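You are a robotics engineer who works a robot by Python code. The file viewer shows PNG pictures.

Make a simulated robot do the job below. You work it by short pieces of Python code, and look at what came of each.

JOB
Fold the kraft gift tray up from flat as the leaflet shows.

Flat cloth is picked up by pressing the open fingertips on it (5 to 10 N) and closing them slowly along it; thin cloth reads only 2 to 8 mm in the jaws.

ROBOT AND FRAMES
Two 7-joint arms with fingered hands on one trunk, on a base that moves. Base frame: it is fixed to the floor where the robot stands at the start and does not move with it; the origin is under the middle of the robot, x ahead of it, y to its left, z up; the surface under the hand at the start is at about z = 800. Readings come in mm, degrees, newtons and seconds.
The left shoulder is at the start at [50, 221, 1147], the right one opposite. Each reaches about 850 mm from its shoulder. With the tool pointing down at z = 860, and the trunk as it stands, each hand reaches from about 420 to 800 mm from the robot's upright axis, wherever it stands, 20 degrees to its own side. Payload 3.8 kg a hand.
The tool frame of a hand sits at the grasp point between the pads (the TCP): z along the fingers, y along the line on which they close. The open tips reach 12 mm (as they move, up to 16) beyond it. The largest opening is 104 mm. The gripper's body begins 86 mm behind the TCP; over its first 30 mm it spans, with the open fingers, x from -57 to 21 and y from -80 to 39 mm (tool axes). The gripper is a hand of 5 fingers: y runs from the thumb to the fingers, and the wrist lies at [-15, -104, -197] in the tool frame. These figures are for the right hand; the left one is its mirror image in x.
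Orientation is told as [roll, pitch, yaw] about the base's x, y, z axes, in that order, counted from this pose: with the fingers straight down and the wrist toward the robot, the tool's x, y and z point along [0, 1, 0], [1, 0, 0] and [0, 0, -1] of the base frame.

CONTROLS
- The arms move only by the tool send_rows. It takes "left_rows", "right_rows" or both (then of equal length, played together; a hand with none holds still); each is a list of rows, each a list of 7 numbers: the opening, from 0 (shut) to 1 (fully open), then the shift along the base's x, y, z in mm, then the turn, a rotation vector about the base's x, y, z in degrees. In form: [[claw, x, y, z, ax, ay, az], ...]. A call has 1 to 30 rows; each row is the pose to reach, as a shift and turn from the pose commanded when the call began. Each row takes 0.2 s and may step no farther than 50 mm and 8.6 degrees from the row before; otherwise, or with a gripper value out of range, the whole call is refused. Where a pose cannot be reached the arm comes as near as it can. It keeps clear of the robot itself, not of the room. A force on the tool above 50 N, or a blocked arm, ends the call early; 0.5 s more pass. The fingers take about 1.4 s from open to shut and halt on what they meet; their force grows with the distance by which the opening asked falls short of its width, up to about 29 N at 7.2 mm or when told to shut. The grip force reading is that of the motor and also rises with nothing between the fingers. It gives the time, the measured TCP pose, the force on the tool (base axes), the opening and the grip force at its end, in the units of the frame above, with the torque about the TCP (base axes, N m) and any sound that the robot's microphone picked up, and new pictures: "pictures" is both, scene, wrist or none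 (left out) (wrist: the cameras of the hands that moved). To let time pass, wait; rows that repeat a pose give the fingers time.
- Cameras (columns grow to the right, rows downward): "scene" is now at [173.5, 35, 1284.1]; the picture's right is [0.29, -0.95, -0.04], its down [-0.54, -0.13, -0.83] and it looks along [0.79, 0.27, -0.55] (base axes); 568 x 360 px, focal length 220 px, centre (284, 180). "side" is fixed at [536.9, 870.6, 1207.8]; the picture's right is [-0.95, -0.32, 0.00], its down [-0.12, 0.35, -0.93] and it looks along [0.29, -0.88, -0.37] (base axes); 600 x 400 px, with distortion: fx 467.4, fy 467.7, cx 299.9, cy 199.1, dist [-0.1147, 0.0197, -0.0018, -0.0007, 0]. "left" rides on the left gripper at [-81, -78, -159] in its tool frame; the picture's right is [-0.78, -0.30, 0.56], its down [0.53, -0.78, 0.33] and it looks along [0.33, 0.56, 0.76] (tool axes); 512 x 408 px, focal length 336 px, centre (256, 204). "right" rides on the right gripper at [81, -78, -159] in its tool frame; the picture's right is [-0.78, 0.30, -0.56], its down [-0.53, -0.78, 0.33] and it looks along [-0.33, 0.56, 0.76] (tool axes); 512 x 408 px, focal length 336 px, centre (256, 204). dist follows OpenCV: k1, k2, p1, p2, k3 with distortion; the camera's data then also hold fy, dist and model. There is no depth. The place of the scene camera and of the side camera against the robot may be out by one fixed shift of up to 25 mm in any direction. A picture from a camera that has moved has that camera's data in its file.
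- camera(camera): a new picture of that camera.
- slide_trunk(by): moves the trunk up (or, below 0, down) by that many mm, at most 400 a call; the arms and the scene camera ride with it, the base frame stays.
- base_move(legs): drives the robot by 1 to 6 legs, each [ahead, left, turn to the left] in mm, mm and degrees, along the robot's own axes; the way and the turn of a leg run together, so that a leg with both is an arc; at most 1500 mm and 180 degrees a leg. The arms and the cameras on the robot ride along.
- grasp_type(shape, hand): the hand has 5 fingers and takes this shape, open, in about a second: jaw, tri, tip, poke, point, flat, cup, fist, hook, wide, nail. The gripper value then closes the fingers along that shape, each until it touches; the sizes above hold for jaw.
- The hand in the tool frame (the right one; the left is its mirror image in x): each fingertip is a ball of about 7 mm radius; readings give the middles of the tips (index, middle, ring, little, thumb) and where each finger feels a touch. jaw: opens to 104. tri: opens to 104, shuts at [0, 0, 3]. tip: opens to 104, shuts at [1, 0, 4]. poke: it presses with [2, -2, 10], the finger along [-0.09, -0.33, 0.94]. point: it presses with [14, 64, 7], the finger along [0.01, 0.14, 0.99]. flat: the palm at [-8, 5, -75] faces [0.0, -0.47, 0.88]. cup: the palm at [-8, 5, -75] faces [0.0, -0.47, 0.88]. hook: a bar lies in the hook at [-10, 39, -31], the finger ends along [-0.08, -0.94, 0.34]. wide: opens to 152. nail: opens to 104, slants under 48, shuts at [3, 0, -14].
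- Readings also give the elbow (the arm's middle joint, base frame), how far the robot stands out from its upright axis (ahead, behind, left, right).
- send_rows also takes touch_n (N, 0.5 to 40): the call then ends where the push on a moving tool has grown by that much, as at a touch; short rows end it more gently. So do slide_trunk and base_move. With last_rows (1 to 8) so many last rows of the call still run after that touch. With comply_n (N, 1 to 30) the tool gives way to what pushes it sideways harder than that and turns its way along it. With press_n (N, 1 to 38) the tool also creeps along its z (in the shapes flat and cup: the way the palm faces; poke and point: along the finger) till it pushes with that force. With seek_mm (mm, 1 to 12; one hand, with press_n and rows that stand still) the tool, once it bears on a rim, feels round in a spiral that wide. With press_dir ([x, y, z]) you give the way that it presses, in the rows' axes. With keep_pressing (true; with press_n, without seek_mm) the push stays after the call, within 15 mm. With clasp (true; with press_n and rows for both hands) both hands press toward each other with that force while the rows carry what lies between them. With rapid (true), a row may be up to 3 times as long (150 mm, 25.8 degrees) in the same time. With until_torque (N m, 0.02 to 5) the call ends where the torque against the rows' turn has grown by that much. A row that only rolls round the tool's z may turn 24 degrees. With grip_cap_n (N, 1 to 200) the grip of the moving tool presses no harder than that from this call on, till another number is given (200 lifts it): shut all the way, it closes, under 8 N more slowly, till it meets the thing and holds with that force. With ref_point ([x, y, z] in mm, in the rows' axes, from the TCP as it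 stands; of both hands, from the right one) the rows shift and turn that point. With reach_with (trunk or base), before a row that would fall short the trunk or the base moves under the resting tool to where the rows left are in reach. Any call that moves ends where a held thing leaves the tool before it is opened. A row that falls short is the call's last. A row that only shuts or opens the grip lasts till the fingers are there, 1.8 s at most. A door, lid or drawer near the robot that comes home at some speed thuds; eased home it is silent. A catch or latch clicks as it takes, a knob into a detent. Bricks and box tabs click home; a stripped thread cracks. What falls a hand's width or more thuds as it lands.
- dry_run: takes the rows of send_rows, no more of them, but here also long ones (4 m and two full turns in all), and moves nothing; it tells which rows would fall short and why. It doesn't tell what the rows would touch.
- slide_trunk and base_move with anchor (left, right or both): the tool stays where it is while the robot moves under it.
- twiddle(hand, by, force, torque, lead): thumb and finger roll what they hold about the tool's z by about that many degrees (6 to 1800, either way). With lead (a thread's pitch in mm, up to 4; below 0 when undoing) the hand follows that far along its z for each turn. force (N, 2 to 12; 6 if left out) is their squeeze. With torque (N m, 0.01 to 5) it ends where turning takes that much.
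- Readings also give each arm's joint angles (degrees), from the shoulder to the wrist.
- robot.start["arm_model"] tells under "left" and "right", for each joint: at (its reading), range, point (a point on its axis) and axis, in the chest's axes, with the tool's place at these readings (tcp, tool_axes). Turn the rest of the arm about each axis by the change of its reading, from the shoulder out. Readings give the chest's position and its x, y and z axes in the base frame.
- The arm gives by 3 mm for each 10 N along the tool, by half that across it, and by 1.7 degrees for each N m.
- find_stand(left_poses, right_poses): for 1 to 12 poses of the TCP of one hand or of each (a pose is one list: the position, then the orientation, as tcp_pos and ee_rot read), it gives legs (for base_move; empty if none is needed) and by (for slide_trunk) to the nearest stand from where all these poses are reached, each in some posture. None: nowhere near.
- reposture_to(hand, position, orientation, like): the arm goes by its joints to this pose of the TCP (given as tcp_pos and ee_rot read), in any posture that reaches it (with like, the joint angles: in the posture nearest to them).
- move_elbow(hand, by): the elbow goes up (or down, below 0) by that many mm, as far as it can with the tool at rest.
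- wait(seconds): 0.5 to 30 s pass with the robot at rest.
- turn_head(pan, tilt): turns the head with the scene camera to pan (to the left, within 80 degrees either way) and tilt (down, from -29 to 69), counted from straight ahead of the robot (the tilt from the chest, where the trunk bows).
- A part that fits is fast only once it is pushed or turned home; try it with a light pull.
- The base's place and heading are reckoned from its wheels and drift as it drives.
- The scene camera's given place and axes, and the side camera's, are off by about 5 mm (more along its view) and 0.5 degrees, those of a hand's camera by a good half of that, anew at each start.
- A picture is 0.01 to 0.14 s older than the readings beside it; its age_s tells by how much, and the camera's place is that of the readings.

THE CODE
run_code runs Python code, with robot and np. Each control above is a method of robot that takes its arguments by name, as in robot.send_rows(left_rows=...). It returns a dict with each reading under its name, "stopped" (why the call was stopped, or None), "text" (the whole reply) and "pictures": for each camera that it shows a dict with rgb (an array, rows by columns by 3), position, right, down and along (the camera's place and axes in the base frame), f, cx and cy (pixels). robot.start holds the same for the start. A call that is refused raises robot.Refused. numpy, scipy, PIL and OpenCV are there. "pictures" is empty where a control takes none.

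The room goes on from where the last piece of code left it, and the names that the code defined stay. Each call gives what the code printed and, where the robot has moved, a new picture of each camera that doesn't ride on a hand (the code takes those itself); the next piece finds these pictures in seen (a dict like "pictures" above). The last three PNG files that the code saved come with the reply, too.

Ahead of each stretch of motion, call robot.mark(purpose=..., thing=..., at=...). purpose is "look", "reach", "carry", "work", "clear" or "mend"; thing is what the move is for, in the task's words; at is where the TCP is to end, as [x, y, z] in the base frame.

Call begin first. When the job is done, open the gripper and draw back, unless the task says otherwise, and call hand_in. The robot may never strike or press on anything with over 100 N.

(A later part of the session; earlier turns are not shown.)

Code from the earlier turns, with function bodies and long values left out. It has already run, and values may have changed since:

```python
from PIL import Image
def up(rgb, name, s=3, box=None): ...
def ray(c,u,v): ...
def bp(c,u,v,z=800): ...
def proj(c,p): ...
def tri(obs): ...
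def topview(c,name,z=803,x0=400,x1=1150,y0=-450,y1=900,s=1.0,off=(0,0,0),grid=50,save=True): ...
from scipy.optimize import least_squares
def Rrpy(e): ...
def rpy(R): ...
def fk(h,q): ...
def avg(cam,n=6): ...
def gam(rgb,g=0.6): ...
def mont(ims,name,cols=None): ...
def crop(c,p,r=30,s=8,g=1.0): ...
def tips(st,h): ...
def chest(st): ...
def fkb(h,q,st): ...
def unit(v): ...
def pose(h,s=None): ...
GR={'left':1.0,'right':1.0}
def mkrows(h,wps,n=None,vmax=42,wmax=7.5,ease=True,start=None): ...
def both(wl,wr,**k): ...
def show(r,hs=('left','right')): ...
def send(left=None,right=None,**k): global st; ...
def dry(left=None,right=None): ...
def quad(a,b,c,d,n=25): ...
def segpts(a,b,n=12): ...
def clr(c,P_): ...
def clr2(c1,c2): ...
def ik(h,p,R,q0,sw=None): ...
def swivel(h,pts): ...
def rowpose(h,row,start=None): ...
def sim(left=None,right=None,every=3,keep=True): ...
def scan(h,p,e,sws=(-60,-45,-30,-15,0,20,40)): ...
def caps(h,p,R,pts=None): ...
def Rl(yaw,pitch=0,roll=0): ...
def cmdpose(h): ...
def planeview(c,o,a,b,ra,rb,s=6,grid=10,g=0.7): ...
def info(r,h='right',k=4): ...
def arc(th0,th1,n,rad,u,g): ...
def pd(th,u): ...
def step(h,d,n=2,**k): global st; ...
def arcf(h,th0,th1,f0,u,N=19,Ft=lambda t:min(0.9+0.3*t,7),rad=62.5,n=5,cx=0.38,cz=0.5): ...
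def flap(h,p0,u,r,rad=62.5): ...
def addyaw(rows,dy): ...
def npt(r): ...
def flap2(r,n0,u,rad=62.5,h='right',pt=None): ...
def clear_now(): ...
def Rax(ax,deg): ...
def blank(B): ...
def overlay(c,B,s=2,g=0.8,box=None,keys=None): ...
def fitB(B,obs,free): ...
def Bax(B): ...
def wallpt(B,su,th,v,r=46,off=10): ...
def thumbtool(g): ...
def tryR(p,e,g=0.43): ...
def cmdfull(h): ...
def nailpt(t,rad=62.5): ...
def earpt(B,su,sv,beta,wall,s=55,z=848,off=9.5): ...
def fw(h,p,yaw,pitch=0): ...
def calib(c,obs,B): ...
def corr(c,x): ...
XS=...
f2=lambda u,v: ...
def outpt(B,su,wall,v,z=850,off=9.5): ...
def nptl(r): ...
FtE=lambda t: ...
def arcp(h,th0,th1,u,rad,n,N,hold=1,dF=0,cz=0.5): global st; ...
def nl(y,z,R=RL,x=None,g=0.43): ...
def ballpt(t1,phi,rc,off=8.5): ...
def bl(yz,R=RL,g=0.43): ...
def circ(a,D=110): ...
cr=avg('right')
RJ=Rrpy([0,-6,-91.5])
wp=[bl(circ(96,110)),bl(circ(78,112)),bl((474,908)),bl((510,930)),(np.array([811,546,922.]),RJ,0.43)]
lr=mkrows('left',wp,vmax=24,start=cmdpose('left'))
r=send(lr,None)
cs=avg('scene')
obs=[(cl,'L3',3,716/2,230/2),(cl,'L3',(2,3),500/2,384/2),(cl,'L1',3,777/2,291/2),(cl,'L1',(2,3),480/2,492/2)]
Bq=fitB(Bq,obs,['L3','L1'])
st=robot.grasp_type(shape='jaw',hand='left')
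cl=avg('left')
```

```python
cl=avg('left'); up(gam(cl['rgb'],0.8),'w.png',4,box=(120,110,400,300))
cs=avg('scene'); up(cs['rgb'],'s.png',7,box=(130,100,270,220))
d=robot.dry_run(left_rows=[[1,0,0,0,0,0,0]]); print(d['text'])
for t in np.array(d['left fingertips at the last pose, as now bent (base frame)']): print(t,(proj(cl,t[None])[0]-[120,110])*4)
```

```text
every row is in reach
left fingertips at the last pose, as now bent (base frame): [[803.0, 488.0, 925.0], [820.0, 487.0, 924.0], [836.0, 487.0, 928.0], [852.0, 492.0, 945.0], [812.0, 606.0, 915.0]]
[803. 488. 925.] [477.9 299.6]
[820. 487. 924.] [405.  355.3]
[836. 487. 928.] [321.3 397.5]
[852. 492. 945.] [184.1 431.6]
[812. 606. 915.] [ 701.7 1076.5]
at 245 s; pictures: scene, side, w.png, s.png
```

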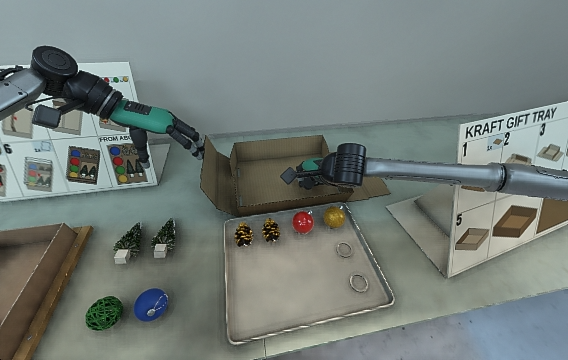

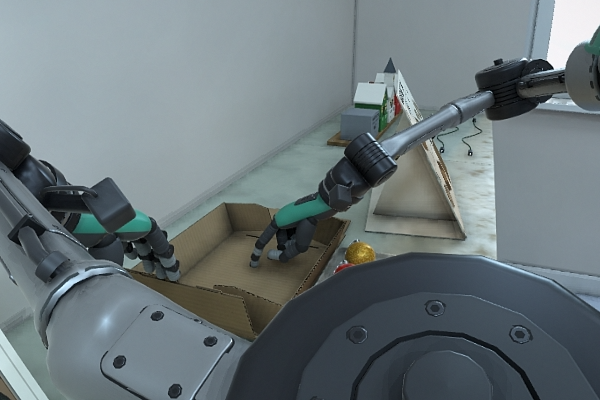

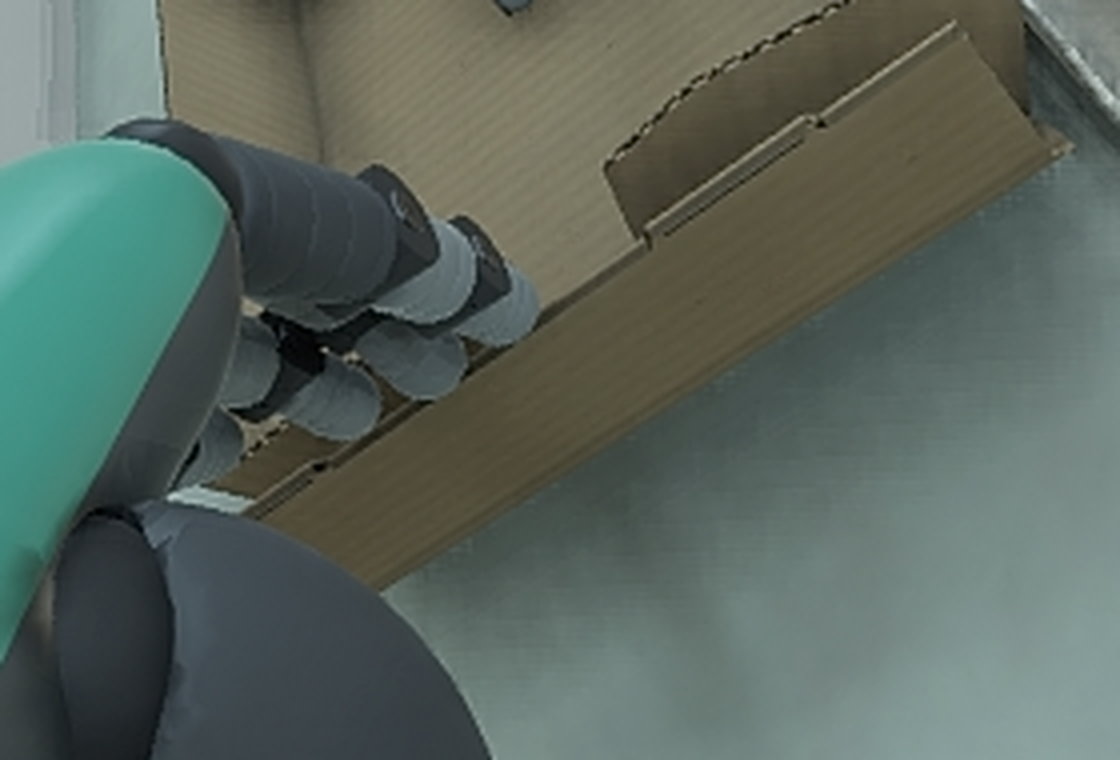

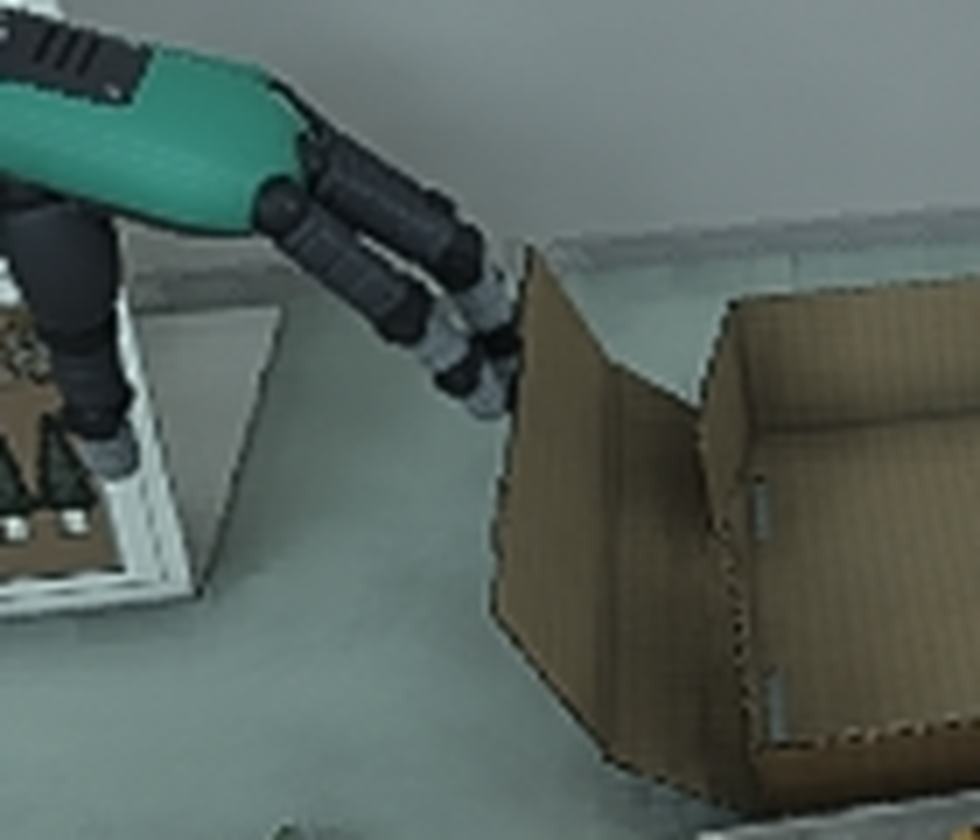

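```python
Y0=420.5; ZT=865.0
def fingc(psi,r,y0=Y0):
    sg=np.radians(90+(psi-90)/2); s=np.radians(psi)
    return np.array([y0,ZT])+6.5*np.array([np.cos(sg),np.sin(sg)])+r*np.array([np.cos(s),np.sin(s)])+8*np.array([np.sin(s),-np.cos(s)])
def jl(yz,g,pitch,xo=-5):
    R=Rrpy([0,pitch,-91.5]); y,z=yz
    return (np.array([813+xo+(y-420)*0.027,y,z])-R@np.array([0,7+52*g,5.]),R,g)
wp=[jl((510,912),0.58,-6),jl((498,889),0.47,-7),jl(circ(64,107),0.47,-8),jl(circ(80,107),0.47,-9),jl(circ(96,106),0.47,-10),jl(fingc(150,42),0.47,-10),jl(fingc(172,42),0.47,-10)]
for w in wp: print(w[0].round())
lr=mkrows('left',wp,vmax=16,start=cmdpose('left')); lr+=[lr[-1]]; print(len(lr)); sim(lr,None,every=4)
robot.mark(purpose='work',thing='roll the left inner wall of the gift tray over the ears',at=[808,418,838])
r=send(lr,None); print(tips(r,'left').round(1), r['left_fingertips'])
cl=avg('left'); cs=avg('scene'); cd=avg('side'); cdc=corr(cd,XS)
Bq.update(L1=90,L2=41,L3=41)
Image.fromarray(overlay(cl,Bq,2)).save('w.png'); up(cs['rgb'],'s.png',7,box=(190,110,330,230)); Image.fromarray(overlay(cdc,Bq,5,box=(110,200,330,360))).save('d.png')
```

```text
[811. 547. 913.]
[811. 530. 890.]
[810. 500. 898.]
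[809. 471. 907.]
[809. 442. 906.]
[808. 417. 898.]
[808. 408. 883.]
17
3  l [813. 552. 911.] e0 q[ 80.  34. -66.  62. 110. -78. -70.] (43, 'fore') (93, 'thumb') (200, 'fing', 'cam')
7  l [811. 507. 895.] e0 q[ 78.  30. -67.  62. 110. -74. -69.] (43, 'fore') (101, 'thumb') (170, 'fing', 'cam')
11  l [810. 448. 904.] e0 q[ 80.  25. -69.  62. 111. -70. -65.] (43, 'fore') (128, 'wrist') (132, 'fing', 'cam')
15  l [809. 412. 881.] e0 q[ 79.  20. -71.  59. 110. -66. -65.] (43, 'fore') (128, 'wrist') (97, 'fing', 'palmA')
16  l [809. 412. 881.] e0 q[ 79.  20. -71.  59. 110. -66. -65.] (43, 'fore') (128, 'wrist') (97, 'fing', 'palmA')
t 249.3 stopped: None
  left [807.2, 408.7, 884.7] [0.2, -10.1, -91.8] F [0.0, 2.7, 6.5] T [-0.18, -0.01, -0.04] w 48.9 ff 0.1 elb [545.5, 719.0, 1060.9]
  right [751.6, 236.4, 803.5] [0.5, -2.9, 0.0] F [-1.4, -2.7, 20.4] T [0.3, -1.34, -0.17] w 0.2 ff 0.0 elb [442.3, -33.2, 1074.2]
   > left_touch: [[-10.4, 31.9, 12.2], [7.6, 31.5, 11.8], -, -, -]
   > right_still pressing with: 20
   > right_touch: [[15.1, 67.1, 5.2], -, -, -, -]
   > left joints allow a turn about the tool's z of: [30.0, -190.0]
   > stops so far: 1
[[800.1 378.3 886.1]
 [817.1 376.2 886.8]
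 [833.2 376.3 890.2]
 [849.4 375.9 903.1]
 [808.3 440.6 875.5]] [[-6.2, 30.4, 4.0], [10.9, 32.0, 3.6], [27.0, 32.0, 0.2], [43.3, 34.2, -12.4], [0.1, -33.0, 3.5]]
at 249 s; pictures: scene, side, w.png, s.png, d.png
```

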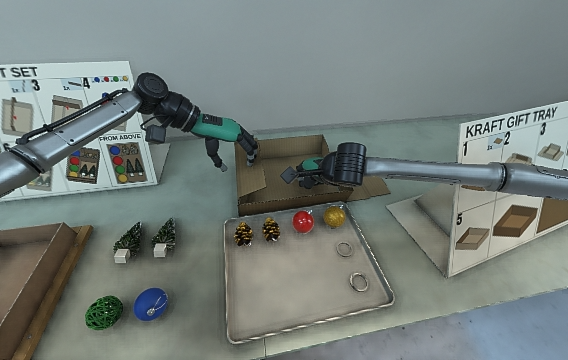

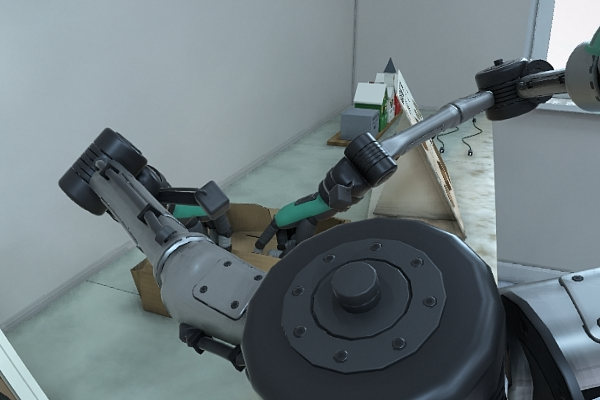

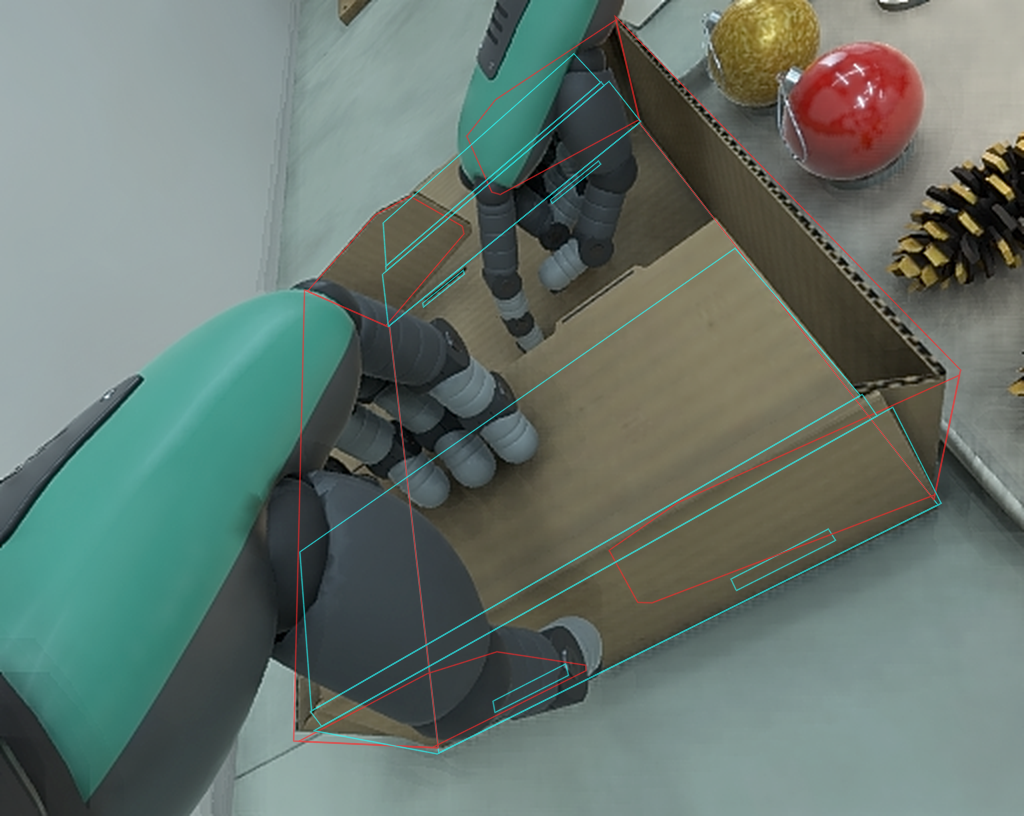

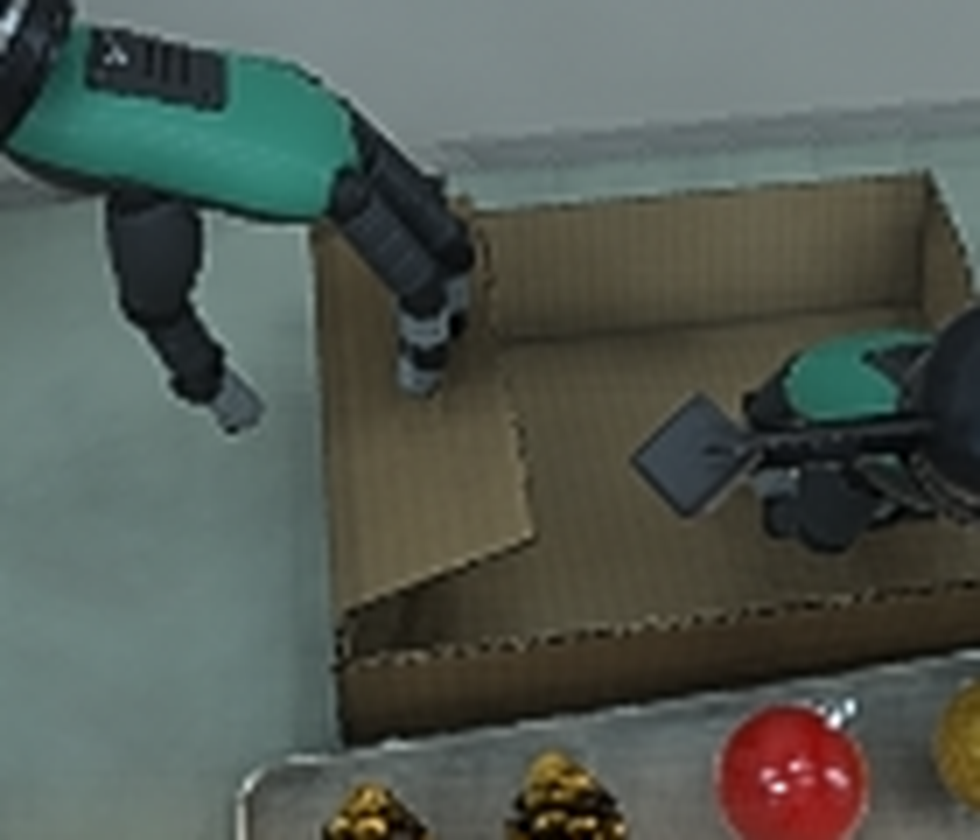

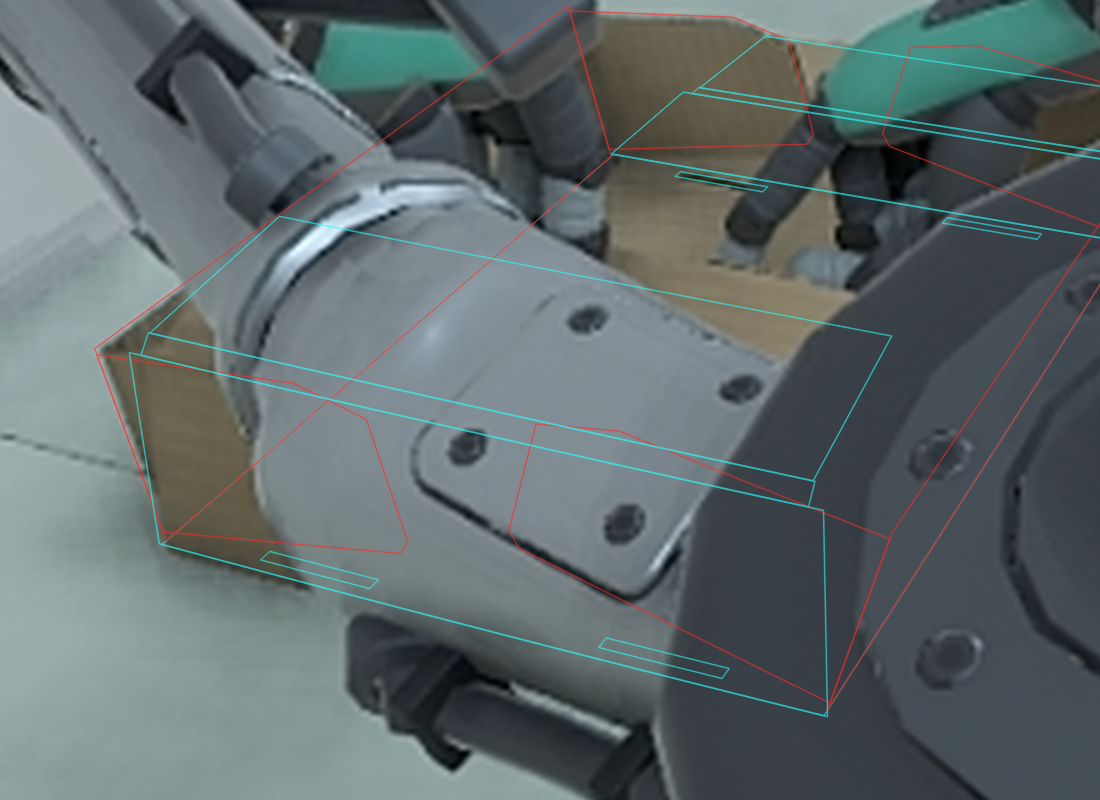

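```python
obs=[(cl,'L3',3,716/2,220/2),(cl,'L3',(2,3),530/2,348/2),(cl,'L1',3,886/2,399/2),(cl,'L1',0,940/2,503/2),(cl,'L1',1,438/2,750/2),(cl,'N',2,944/2,374/2),(cl,'F',2,296/2,735/2),(cl,'N',3,615/2,22/2)]
Bq=fitB(Bq,obs,['L3','L1','L2','N','F','y'])
Image.fromarray(overlay(cl,Bq,2)).save('w.png')
mont([np.array(Image.fromarray(gam(cl['rgb'],0.7)).crop(b).resize((700,700),Image.LANCZOS)) for b in [(395,160,495,260),(130,300,230,400)]],'c.png')
```

```text
{'x': 809.5, 'y': 279.8, 'yaw': -1.55, 'N': 76.1, 'F': 78.3, 'FR': 97, 'FL': 84, 'NR': 97, 'NL': 89, 'L1': 92.0, 'L2': 63.3, 'L3': -0.0} res [-0.1 -1.3 -1.5 -0.1 -0.  -0.2 -0.8 -0.6  1.   0.1 -0.2  0.5  0.6 -3.3 -1.6]
at 249 s; pictures: w.png, c.png
```

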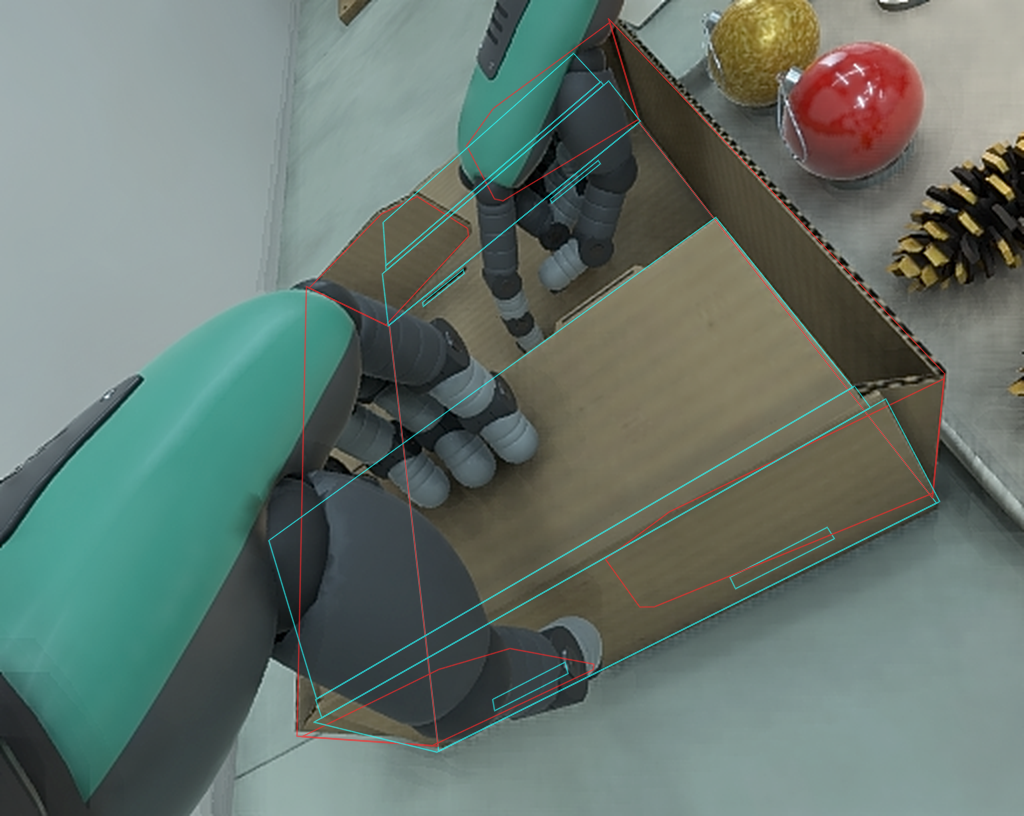

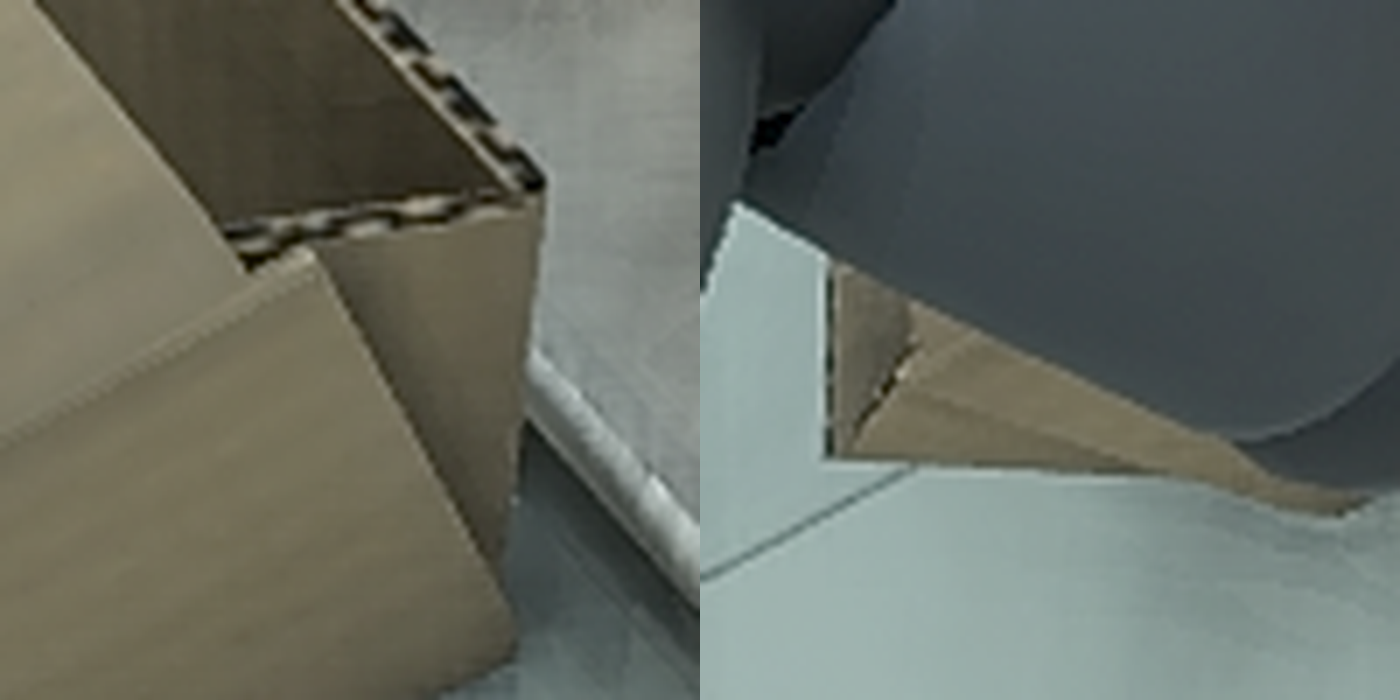

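```python
obs=[(cl,'NL',(4,5),395+228/7,160+236/7),(cl,'NL',(4,5),395+400/7,160+210/7),(cl,'FL',(4,5),130+(915-700)/7,300+345/7),(cl,'FL',(4,5),130+(880-700)/7,300+398/7)]
Bq=fitB(Bq,obs,['NL','FL'])
print(blank(Bq)['NL'].round(1),blank(Bq)['FL'].round(1))
```

```text
{'x': 809.5, 'y': 279.8, 'yaw': -1.55, 'N': 76.1, 'F': 78.3, 'FR': 97, 'FL': 130.2, 'NR': 97, 'NL': 117.9, 'L1': 92.0, 'L2': 63.3, 'L3': -0.0} res [ 0.3 -1.  -0.4  0.7]
[[709.1 421.1 804.4]
 [786.8 375.9 823.9]
 [789.2 374.  828.7]
 [780.3 374.2 864.6]
 [759.3 385.1 869.6]
 [695.3 421.4 860.2]] [[917.3 415.4 804.4]
 [846.9 357.9 818.7]
 [844.7 355.4 823.2]
 [852.2 355.2 859.5]
 [871.  368.9 865.8]
 [929.  415.1 860.7]]
at 249 s; pictures: none, as the robot has not moved
```

```python
cs=avg('scene',30)
im=Image.fromarray(gam(cs['rgb'],0.5)).crop((228,135,288,220)).resize((720,1020),Image.BICUBIC)
obs=[(cs,'L3',3,190+533/7,110+537/7),(cs,'L1',0,190+343/7,110+743/7),(cs,'F',3,190+928/7,110+172/7),(cs,'F',0,190+920/7,110+300/7)]
M=blank(Bq)
def rs(x): 
    c=corr(cs,np.r_[x,0,0,0]); return np.concatenate([proj(c,M[k][i])[0]-[u,v] for _,k,i,u,v in obs])
s=least_squares(rs,[0,0,0]); print(s.x,s.fun); XSC=np.r_[s.x,0,0,0]
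csc=corr(cs,XSC)
mont([np.array(im),overlay(csc,Bq,12,g=0.5,box=(228,135,288,220))],'s.png')
cr=avg('right'); Image.fromarray(overlay(cr,Bq,2)).save('r.png')
```

```text
[-3.9 10.6 -8.2] [-1.6 -0.5  1.6  0.7  0.4  0.1 -0.2 -0.4]
at 249 s; pictures: s.png, r.png
```

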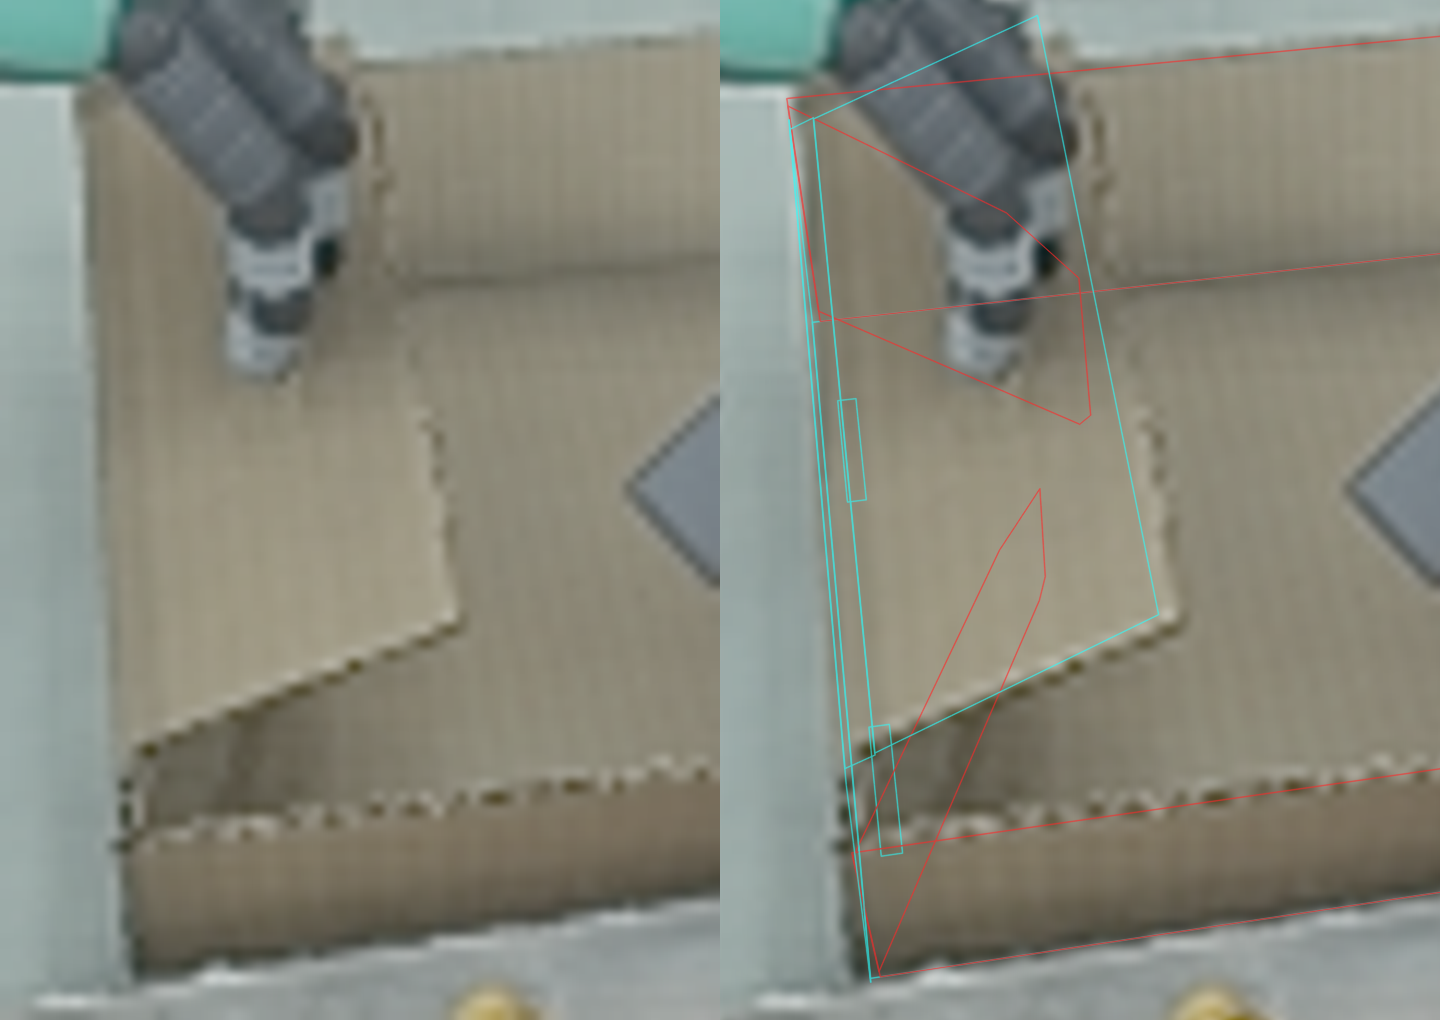

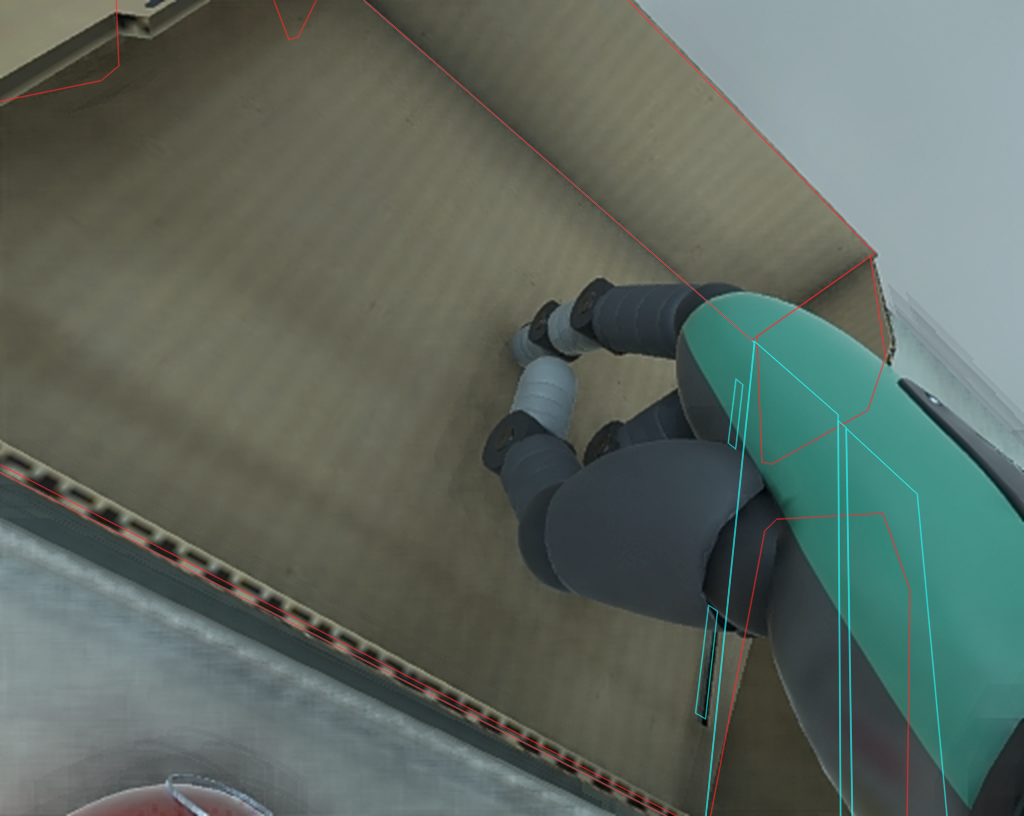

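```python
XSC=np.r_[-3.9,12.6,-8.2,0,0,0]; csc=corr(cs,XSC)
ims=[]
for a in (90,100,108):
    b=dict(Bq); b.update(NL=a,FL=a); ims.append(overlay(csc,b,14,g=0.5,box=(232,175,268,220),keys=['NL','N','L3']))
mont(ims,'s.png')
```

```text
at 249 s; pictures: s.png
```

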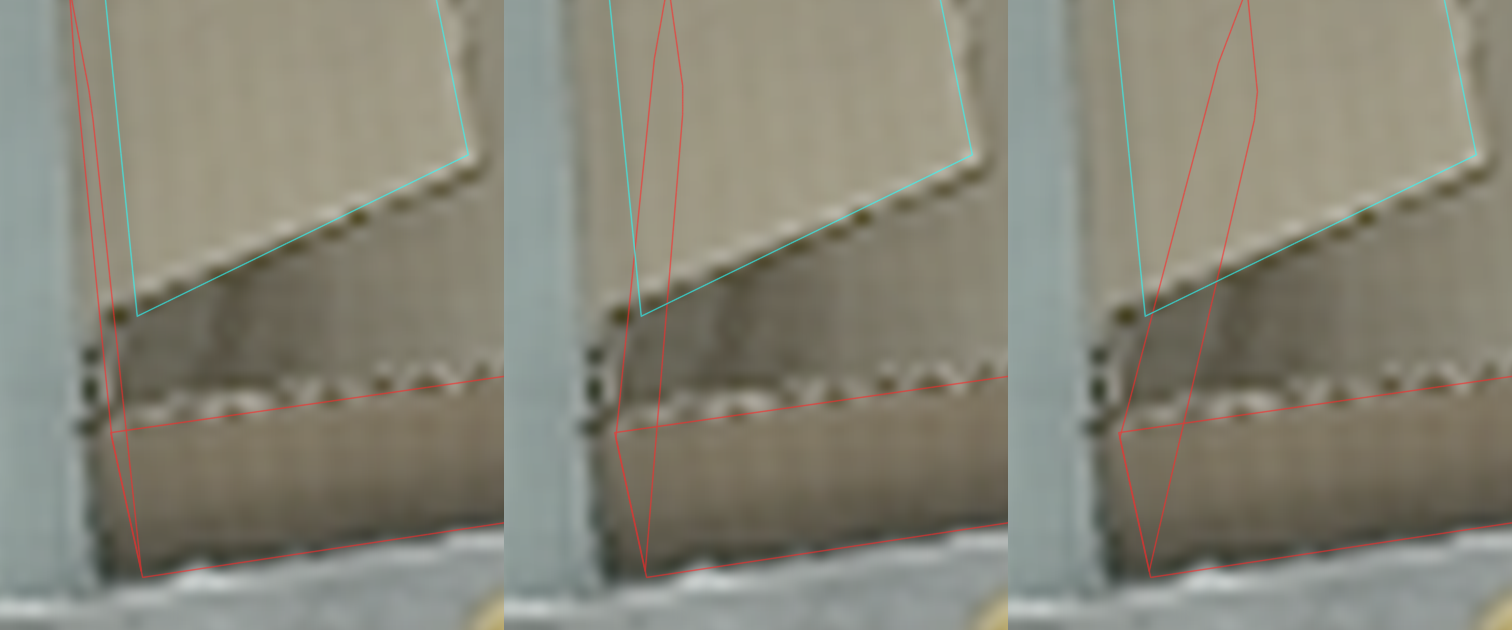

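```python
cl=avg('left',20)
ims=[]
for a in (None,92,105,118):
    b=dict(Bq); b.update(NL=a or 90,FL=a or 90); ims.append(overlay(cl,b,9,g=0.6,box=(405,160,485,240),keys=['NL','N','L3','L1','L2'] if a else ['R1']))
mont(ims,'s.png',cols=2)
```

```text
at 249 s; pictures: s.png
```

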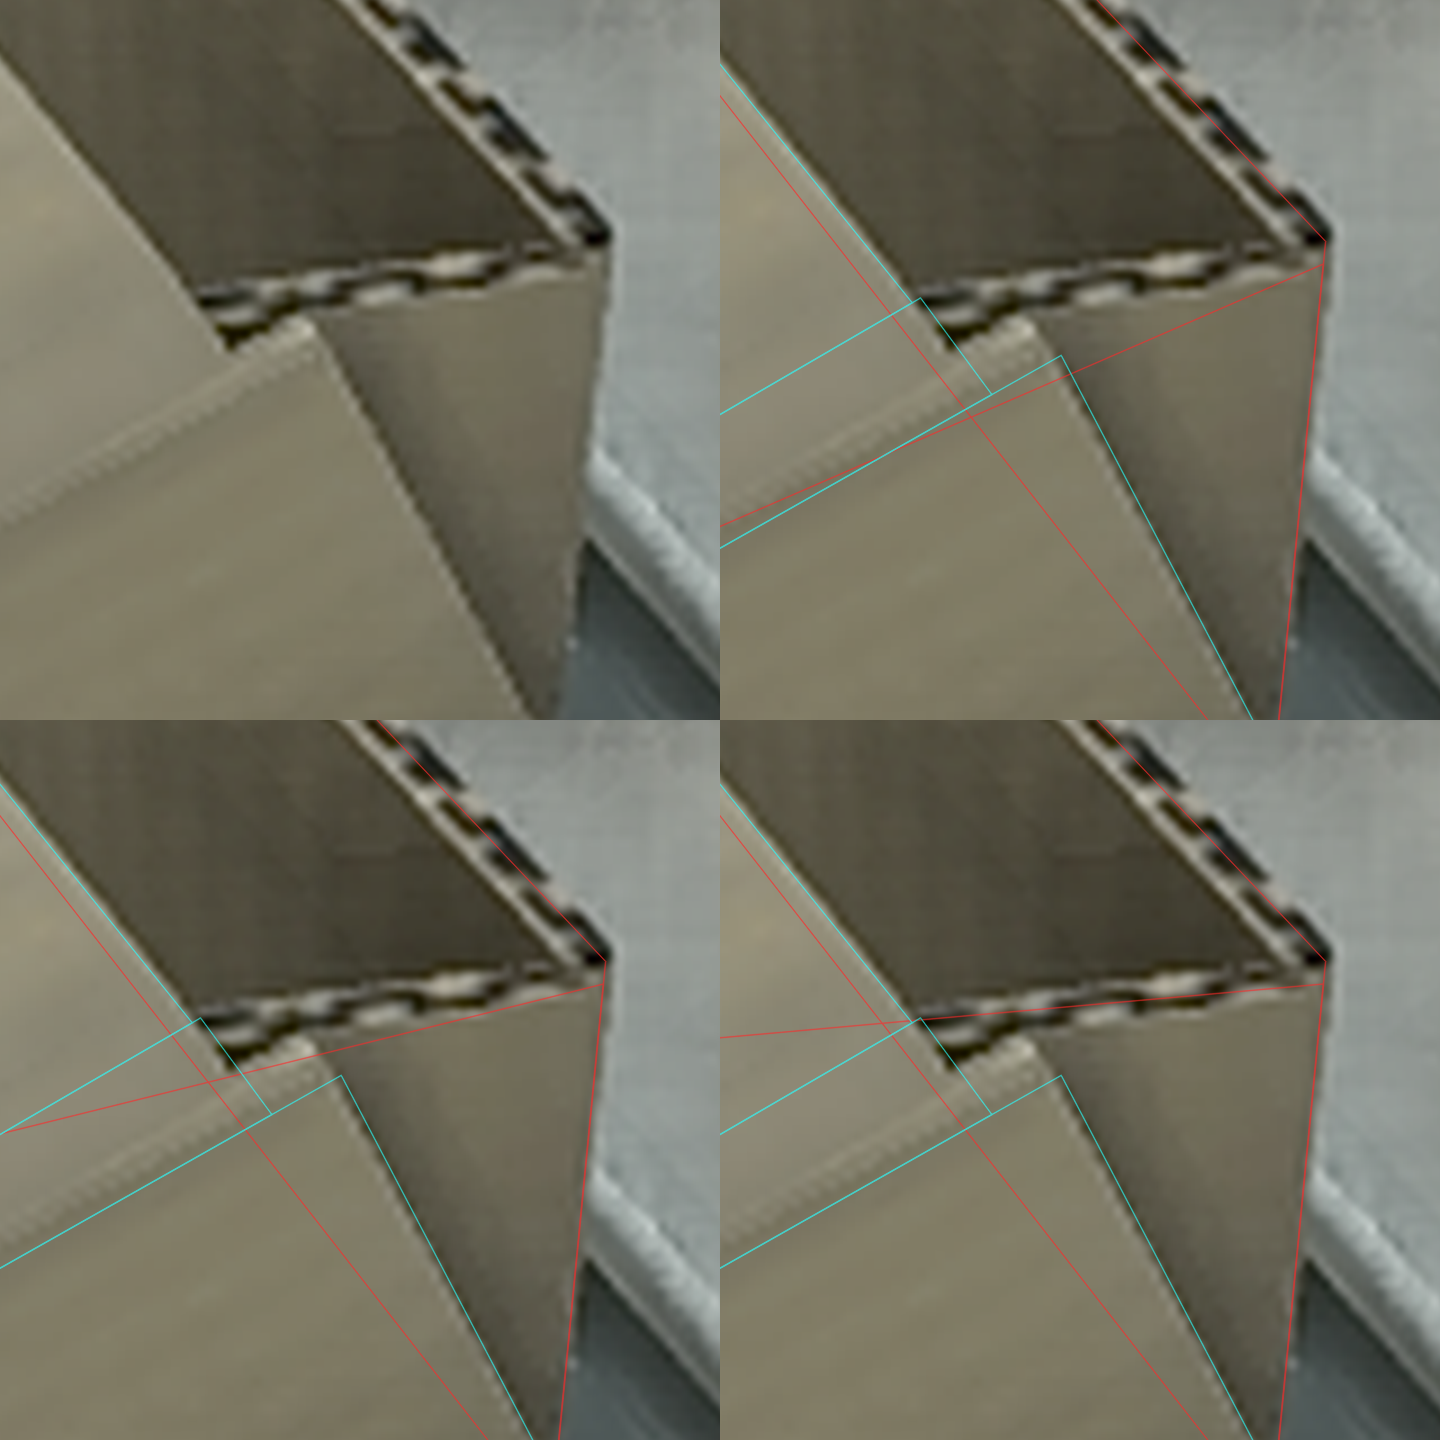

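```python
def jl(yz,g,pitch,xo=-5):
    R=Rrpy([0,pitch,-91.5]); y,z=yz
    return (np.array([813+xo+(y-420)*0.027,y,z])-R@np.array([0,7+52*g,3.8]),R,g)
pc,Rc=cmdfull('left'); print(pc-pose('left')[0])
o=np.array([0,-3.5])
wp=[jl(fingc(172,37.5,421)+o,0.44,-10),jl(fingc(185,37.5,421)+o,0.41,-10),jl(fingc(200,37.5,421)+o,0.36,-10)]
lr=mkrows('left',wp,vmax=6,start=(pc,Rc)); lr+=[lr[-1]]; print(len(lr))
r=send(lr,None); print(tips(r,'left').round(1))
def look3(**kw):
    global cl,cs
    cl=avg('left'); cs=avg('scene',12); Bq.update(kw)
    Image.fromarray(overlay(cl,Bq,2)).save('w.png'); up(gam(cs['rgb'],0.6),'s.png',9,box=(200,115,300,225))
look3(L1=90,L2=55,L3=55,N=84,F=84,NL=95,FL=95)
```

```text
[ 0.3  2.6 -3. ]
7
t 251.2 stopped: None
  left [807.2, 402.2, 866.1] [0.3, -10.9, -91.9] F [-0.8, 0.5, 7.4] T [-0.21, -0.03, -0.02] w 36.3 ff 0.0 elb [544.5, 705.1, 1052.6]
  right [751.6, 236.4, 803.4] [0.5, -2.9, 0.1] F [-1.0, -1.8, 20.5] T [0.32, -1.35, -0.15] w 0.2 ff 0.0 elb [442.3, -33.2, 1074.2]
   > left_touch: [-, [10.1, 22.0, 11.3], -, -, -]
   > right_still pressing with: 20
   > right_touch: [[14.6, 67.4, 5.1], -, -, -, -]
   > left joints allow a turn about the tool's z of: [20.0, -190.0]
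   > stops so far: 1
[[800.  376.5 867. ]
 [817.  377.4 868. ]
 [833.7 375.7 870.3]
 [849.8 374.5 883. ]
 [807.7 428.8 857.7]]
at 251 s; pictures: scene, side, w.png, s.png
```

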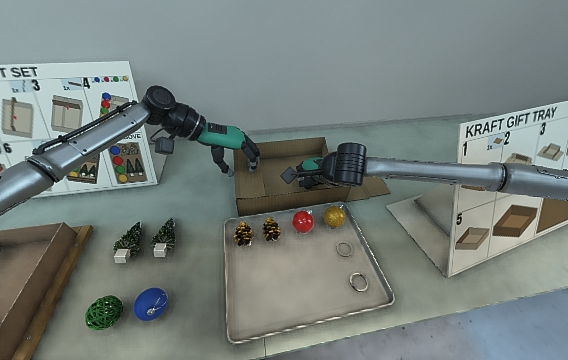

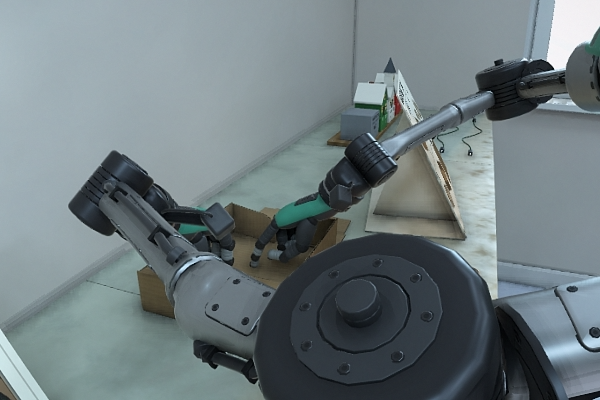

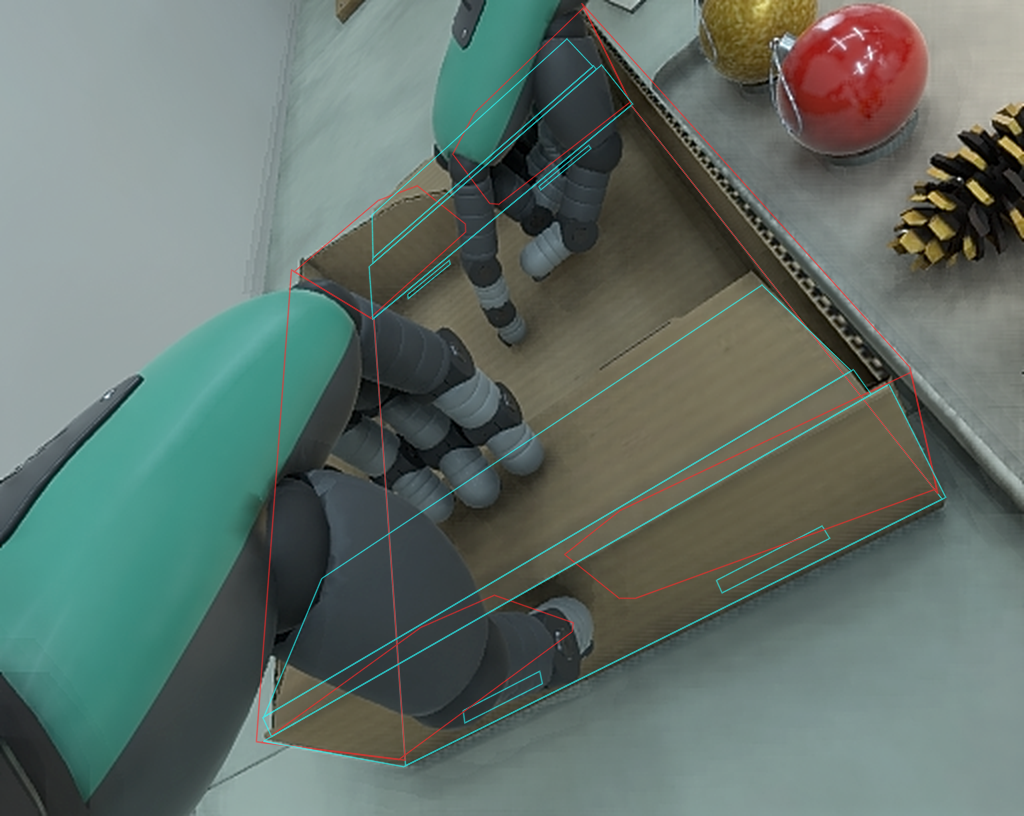

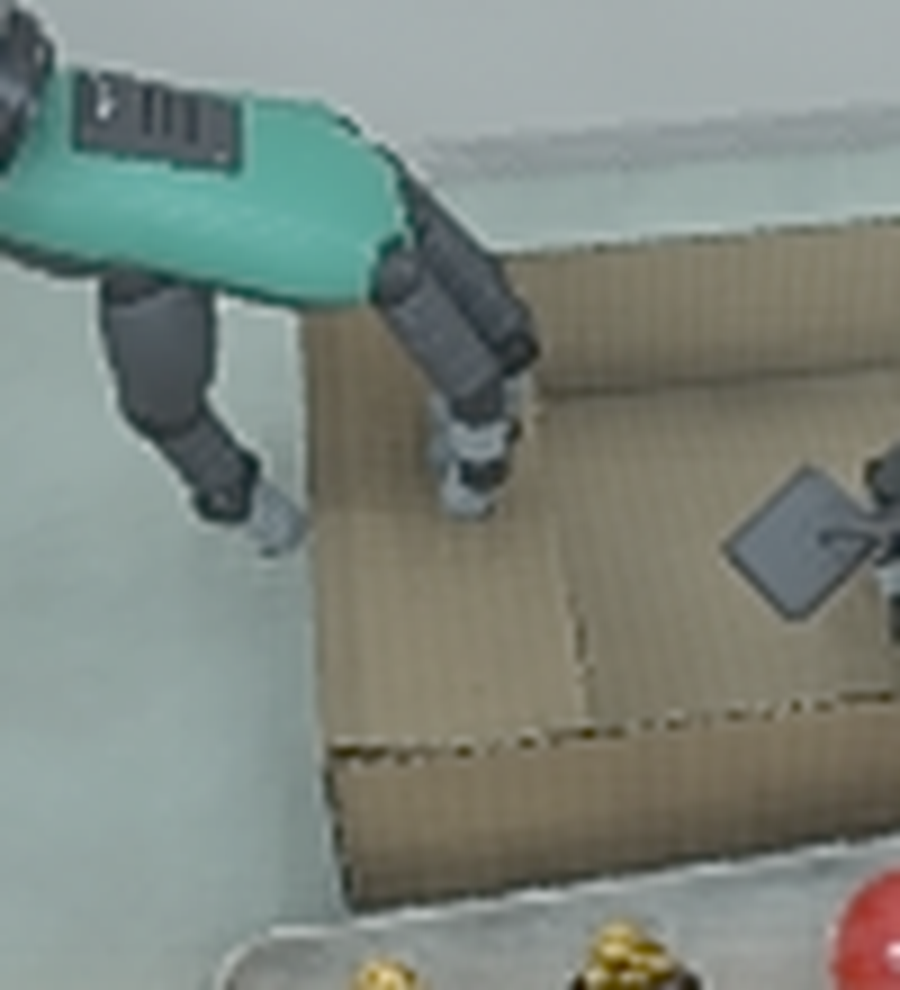

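```python
o=np.array([0.5,-4.0])
wp=[jl(fingc(212,37,421)+o,0.335,-9),jl(fingc(225,36,421)+o,0.285,-7)]
lr=mkrows('left',wp,vmax=5,start=cmdfull('left')); lr+=[lr[-1]]; print(len(lr))
r=send(lr,None); print(tips(r,'left').round(1))
look3(L1=90,L2=80,L3=50,N=89,F=89,NL=95,FL=95)
```

```text
6
t 252.9 stopped: None
  left [807.7, 404.2, 863.2] [0.0, -9.1, -92.2] F [-1.2, 1.5, 30.2] T [-0.98, 0.05, 0.01] w 33.6 ff 17.6 elb [551.6, 703.9, 1058.2]
  right [751.7, 236.6, 804.7] [0.5, -2.9, -0.1] F [1.2, -3.3, 17.9] T [0.31, -1.31, -0.2] w 96.1 ff 0.0 elb [443.0, -32.5, 1073.4]
   > left_touch: [[-10.5, 28.7, 12.1], [10.0, 24.4, 10.2], [31.6, 19.5, 7.9], -, [-0.6, -17.8, 3.8]]
   > right_still pressing with: 20
   > right_touch: [[16.6, 66.8, 3.9], -, -, -, -]
   > left joints allow a turn about the tool's z of: [20.0, -180.0]
   > stops so far: 1
[[801.  377.5 863.5]
 [818.  376.6 864.3]
 [834.5 382.8 866.9]
 [849.  383.2 878.8]
 [808.5 425.2 857.4]]
at 253 s; pictures: scene, side, w.png, s.png
```

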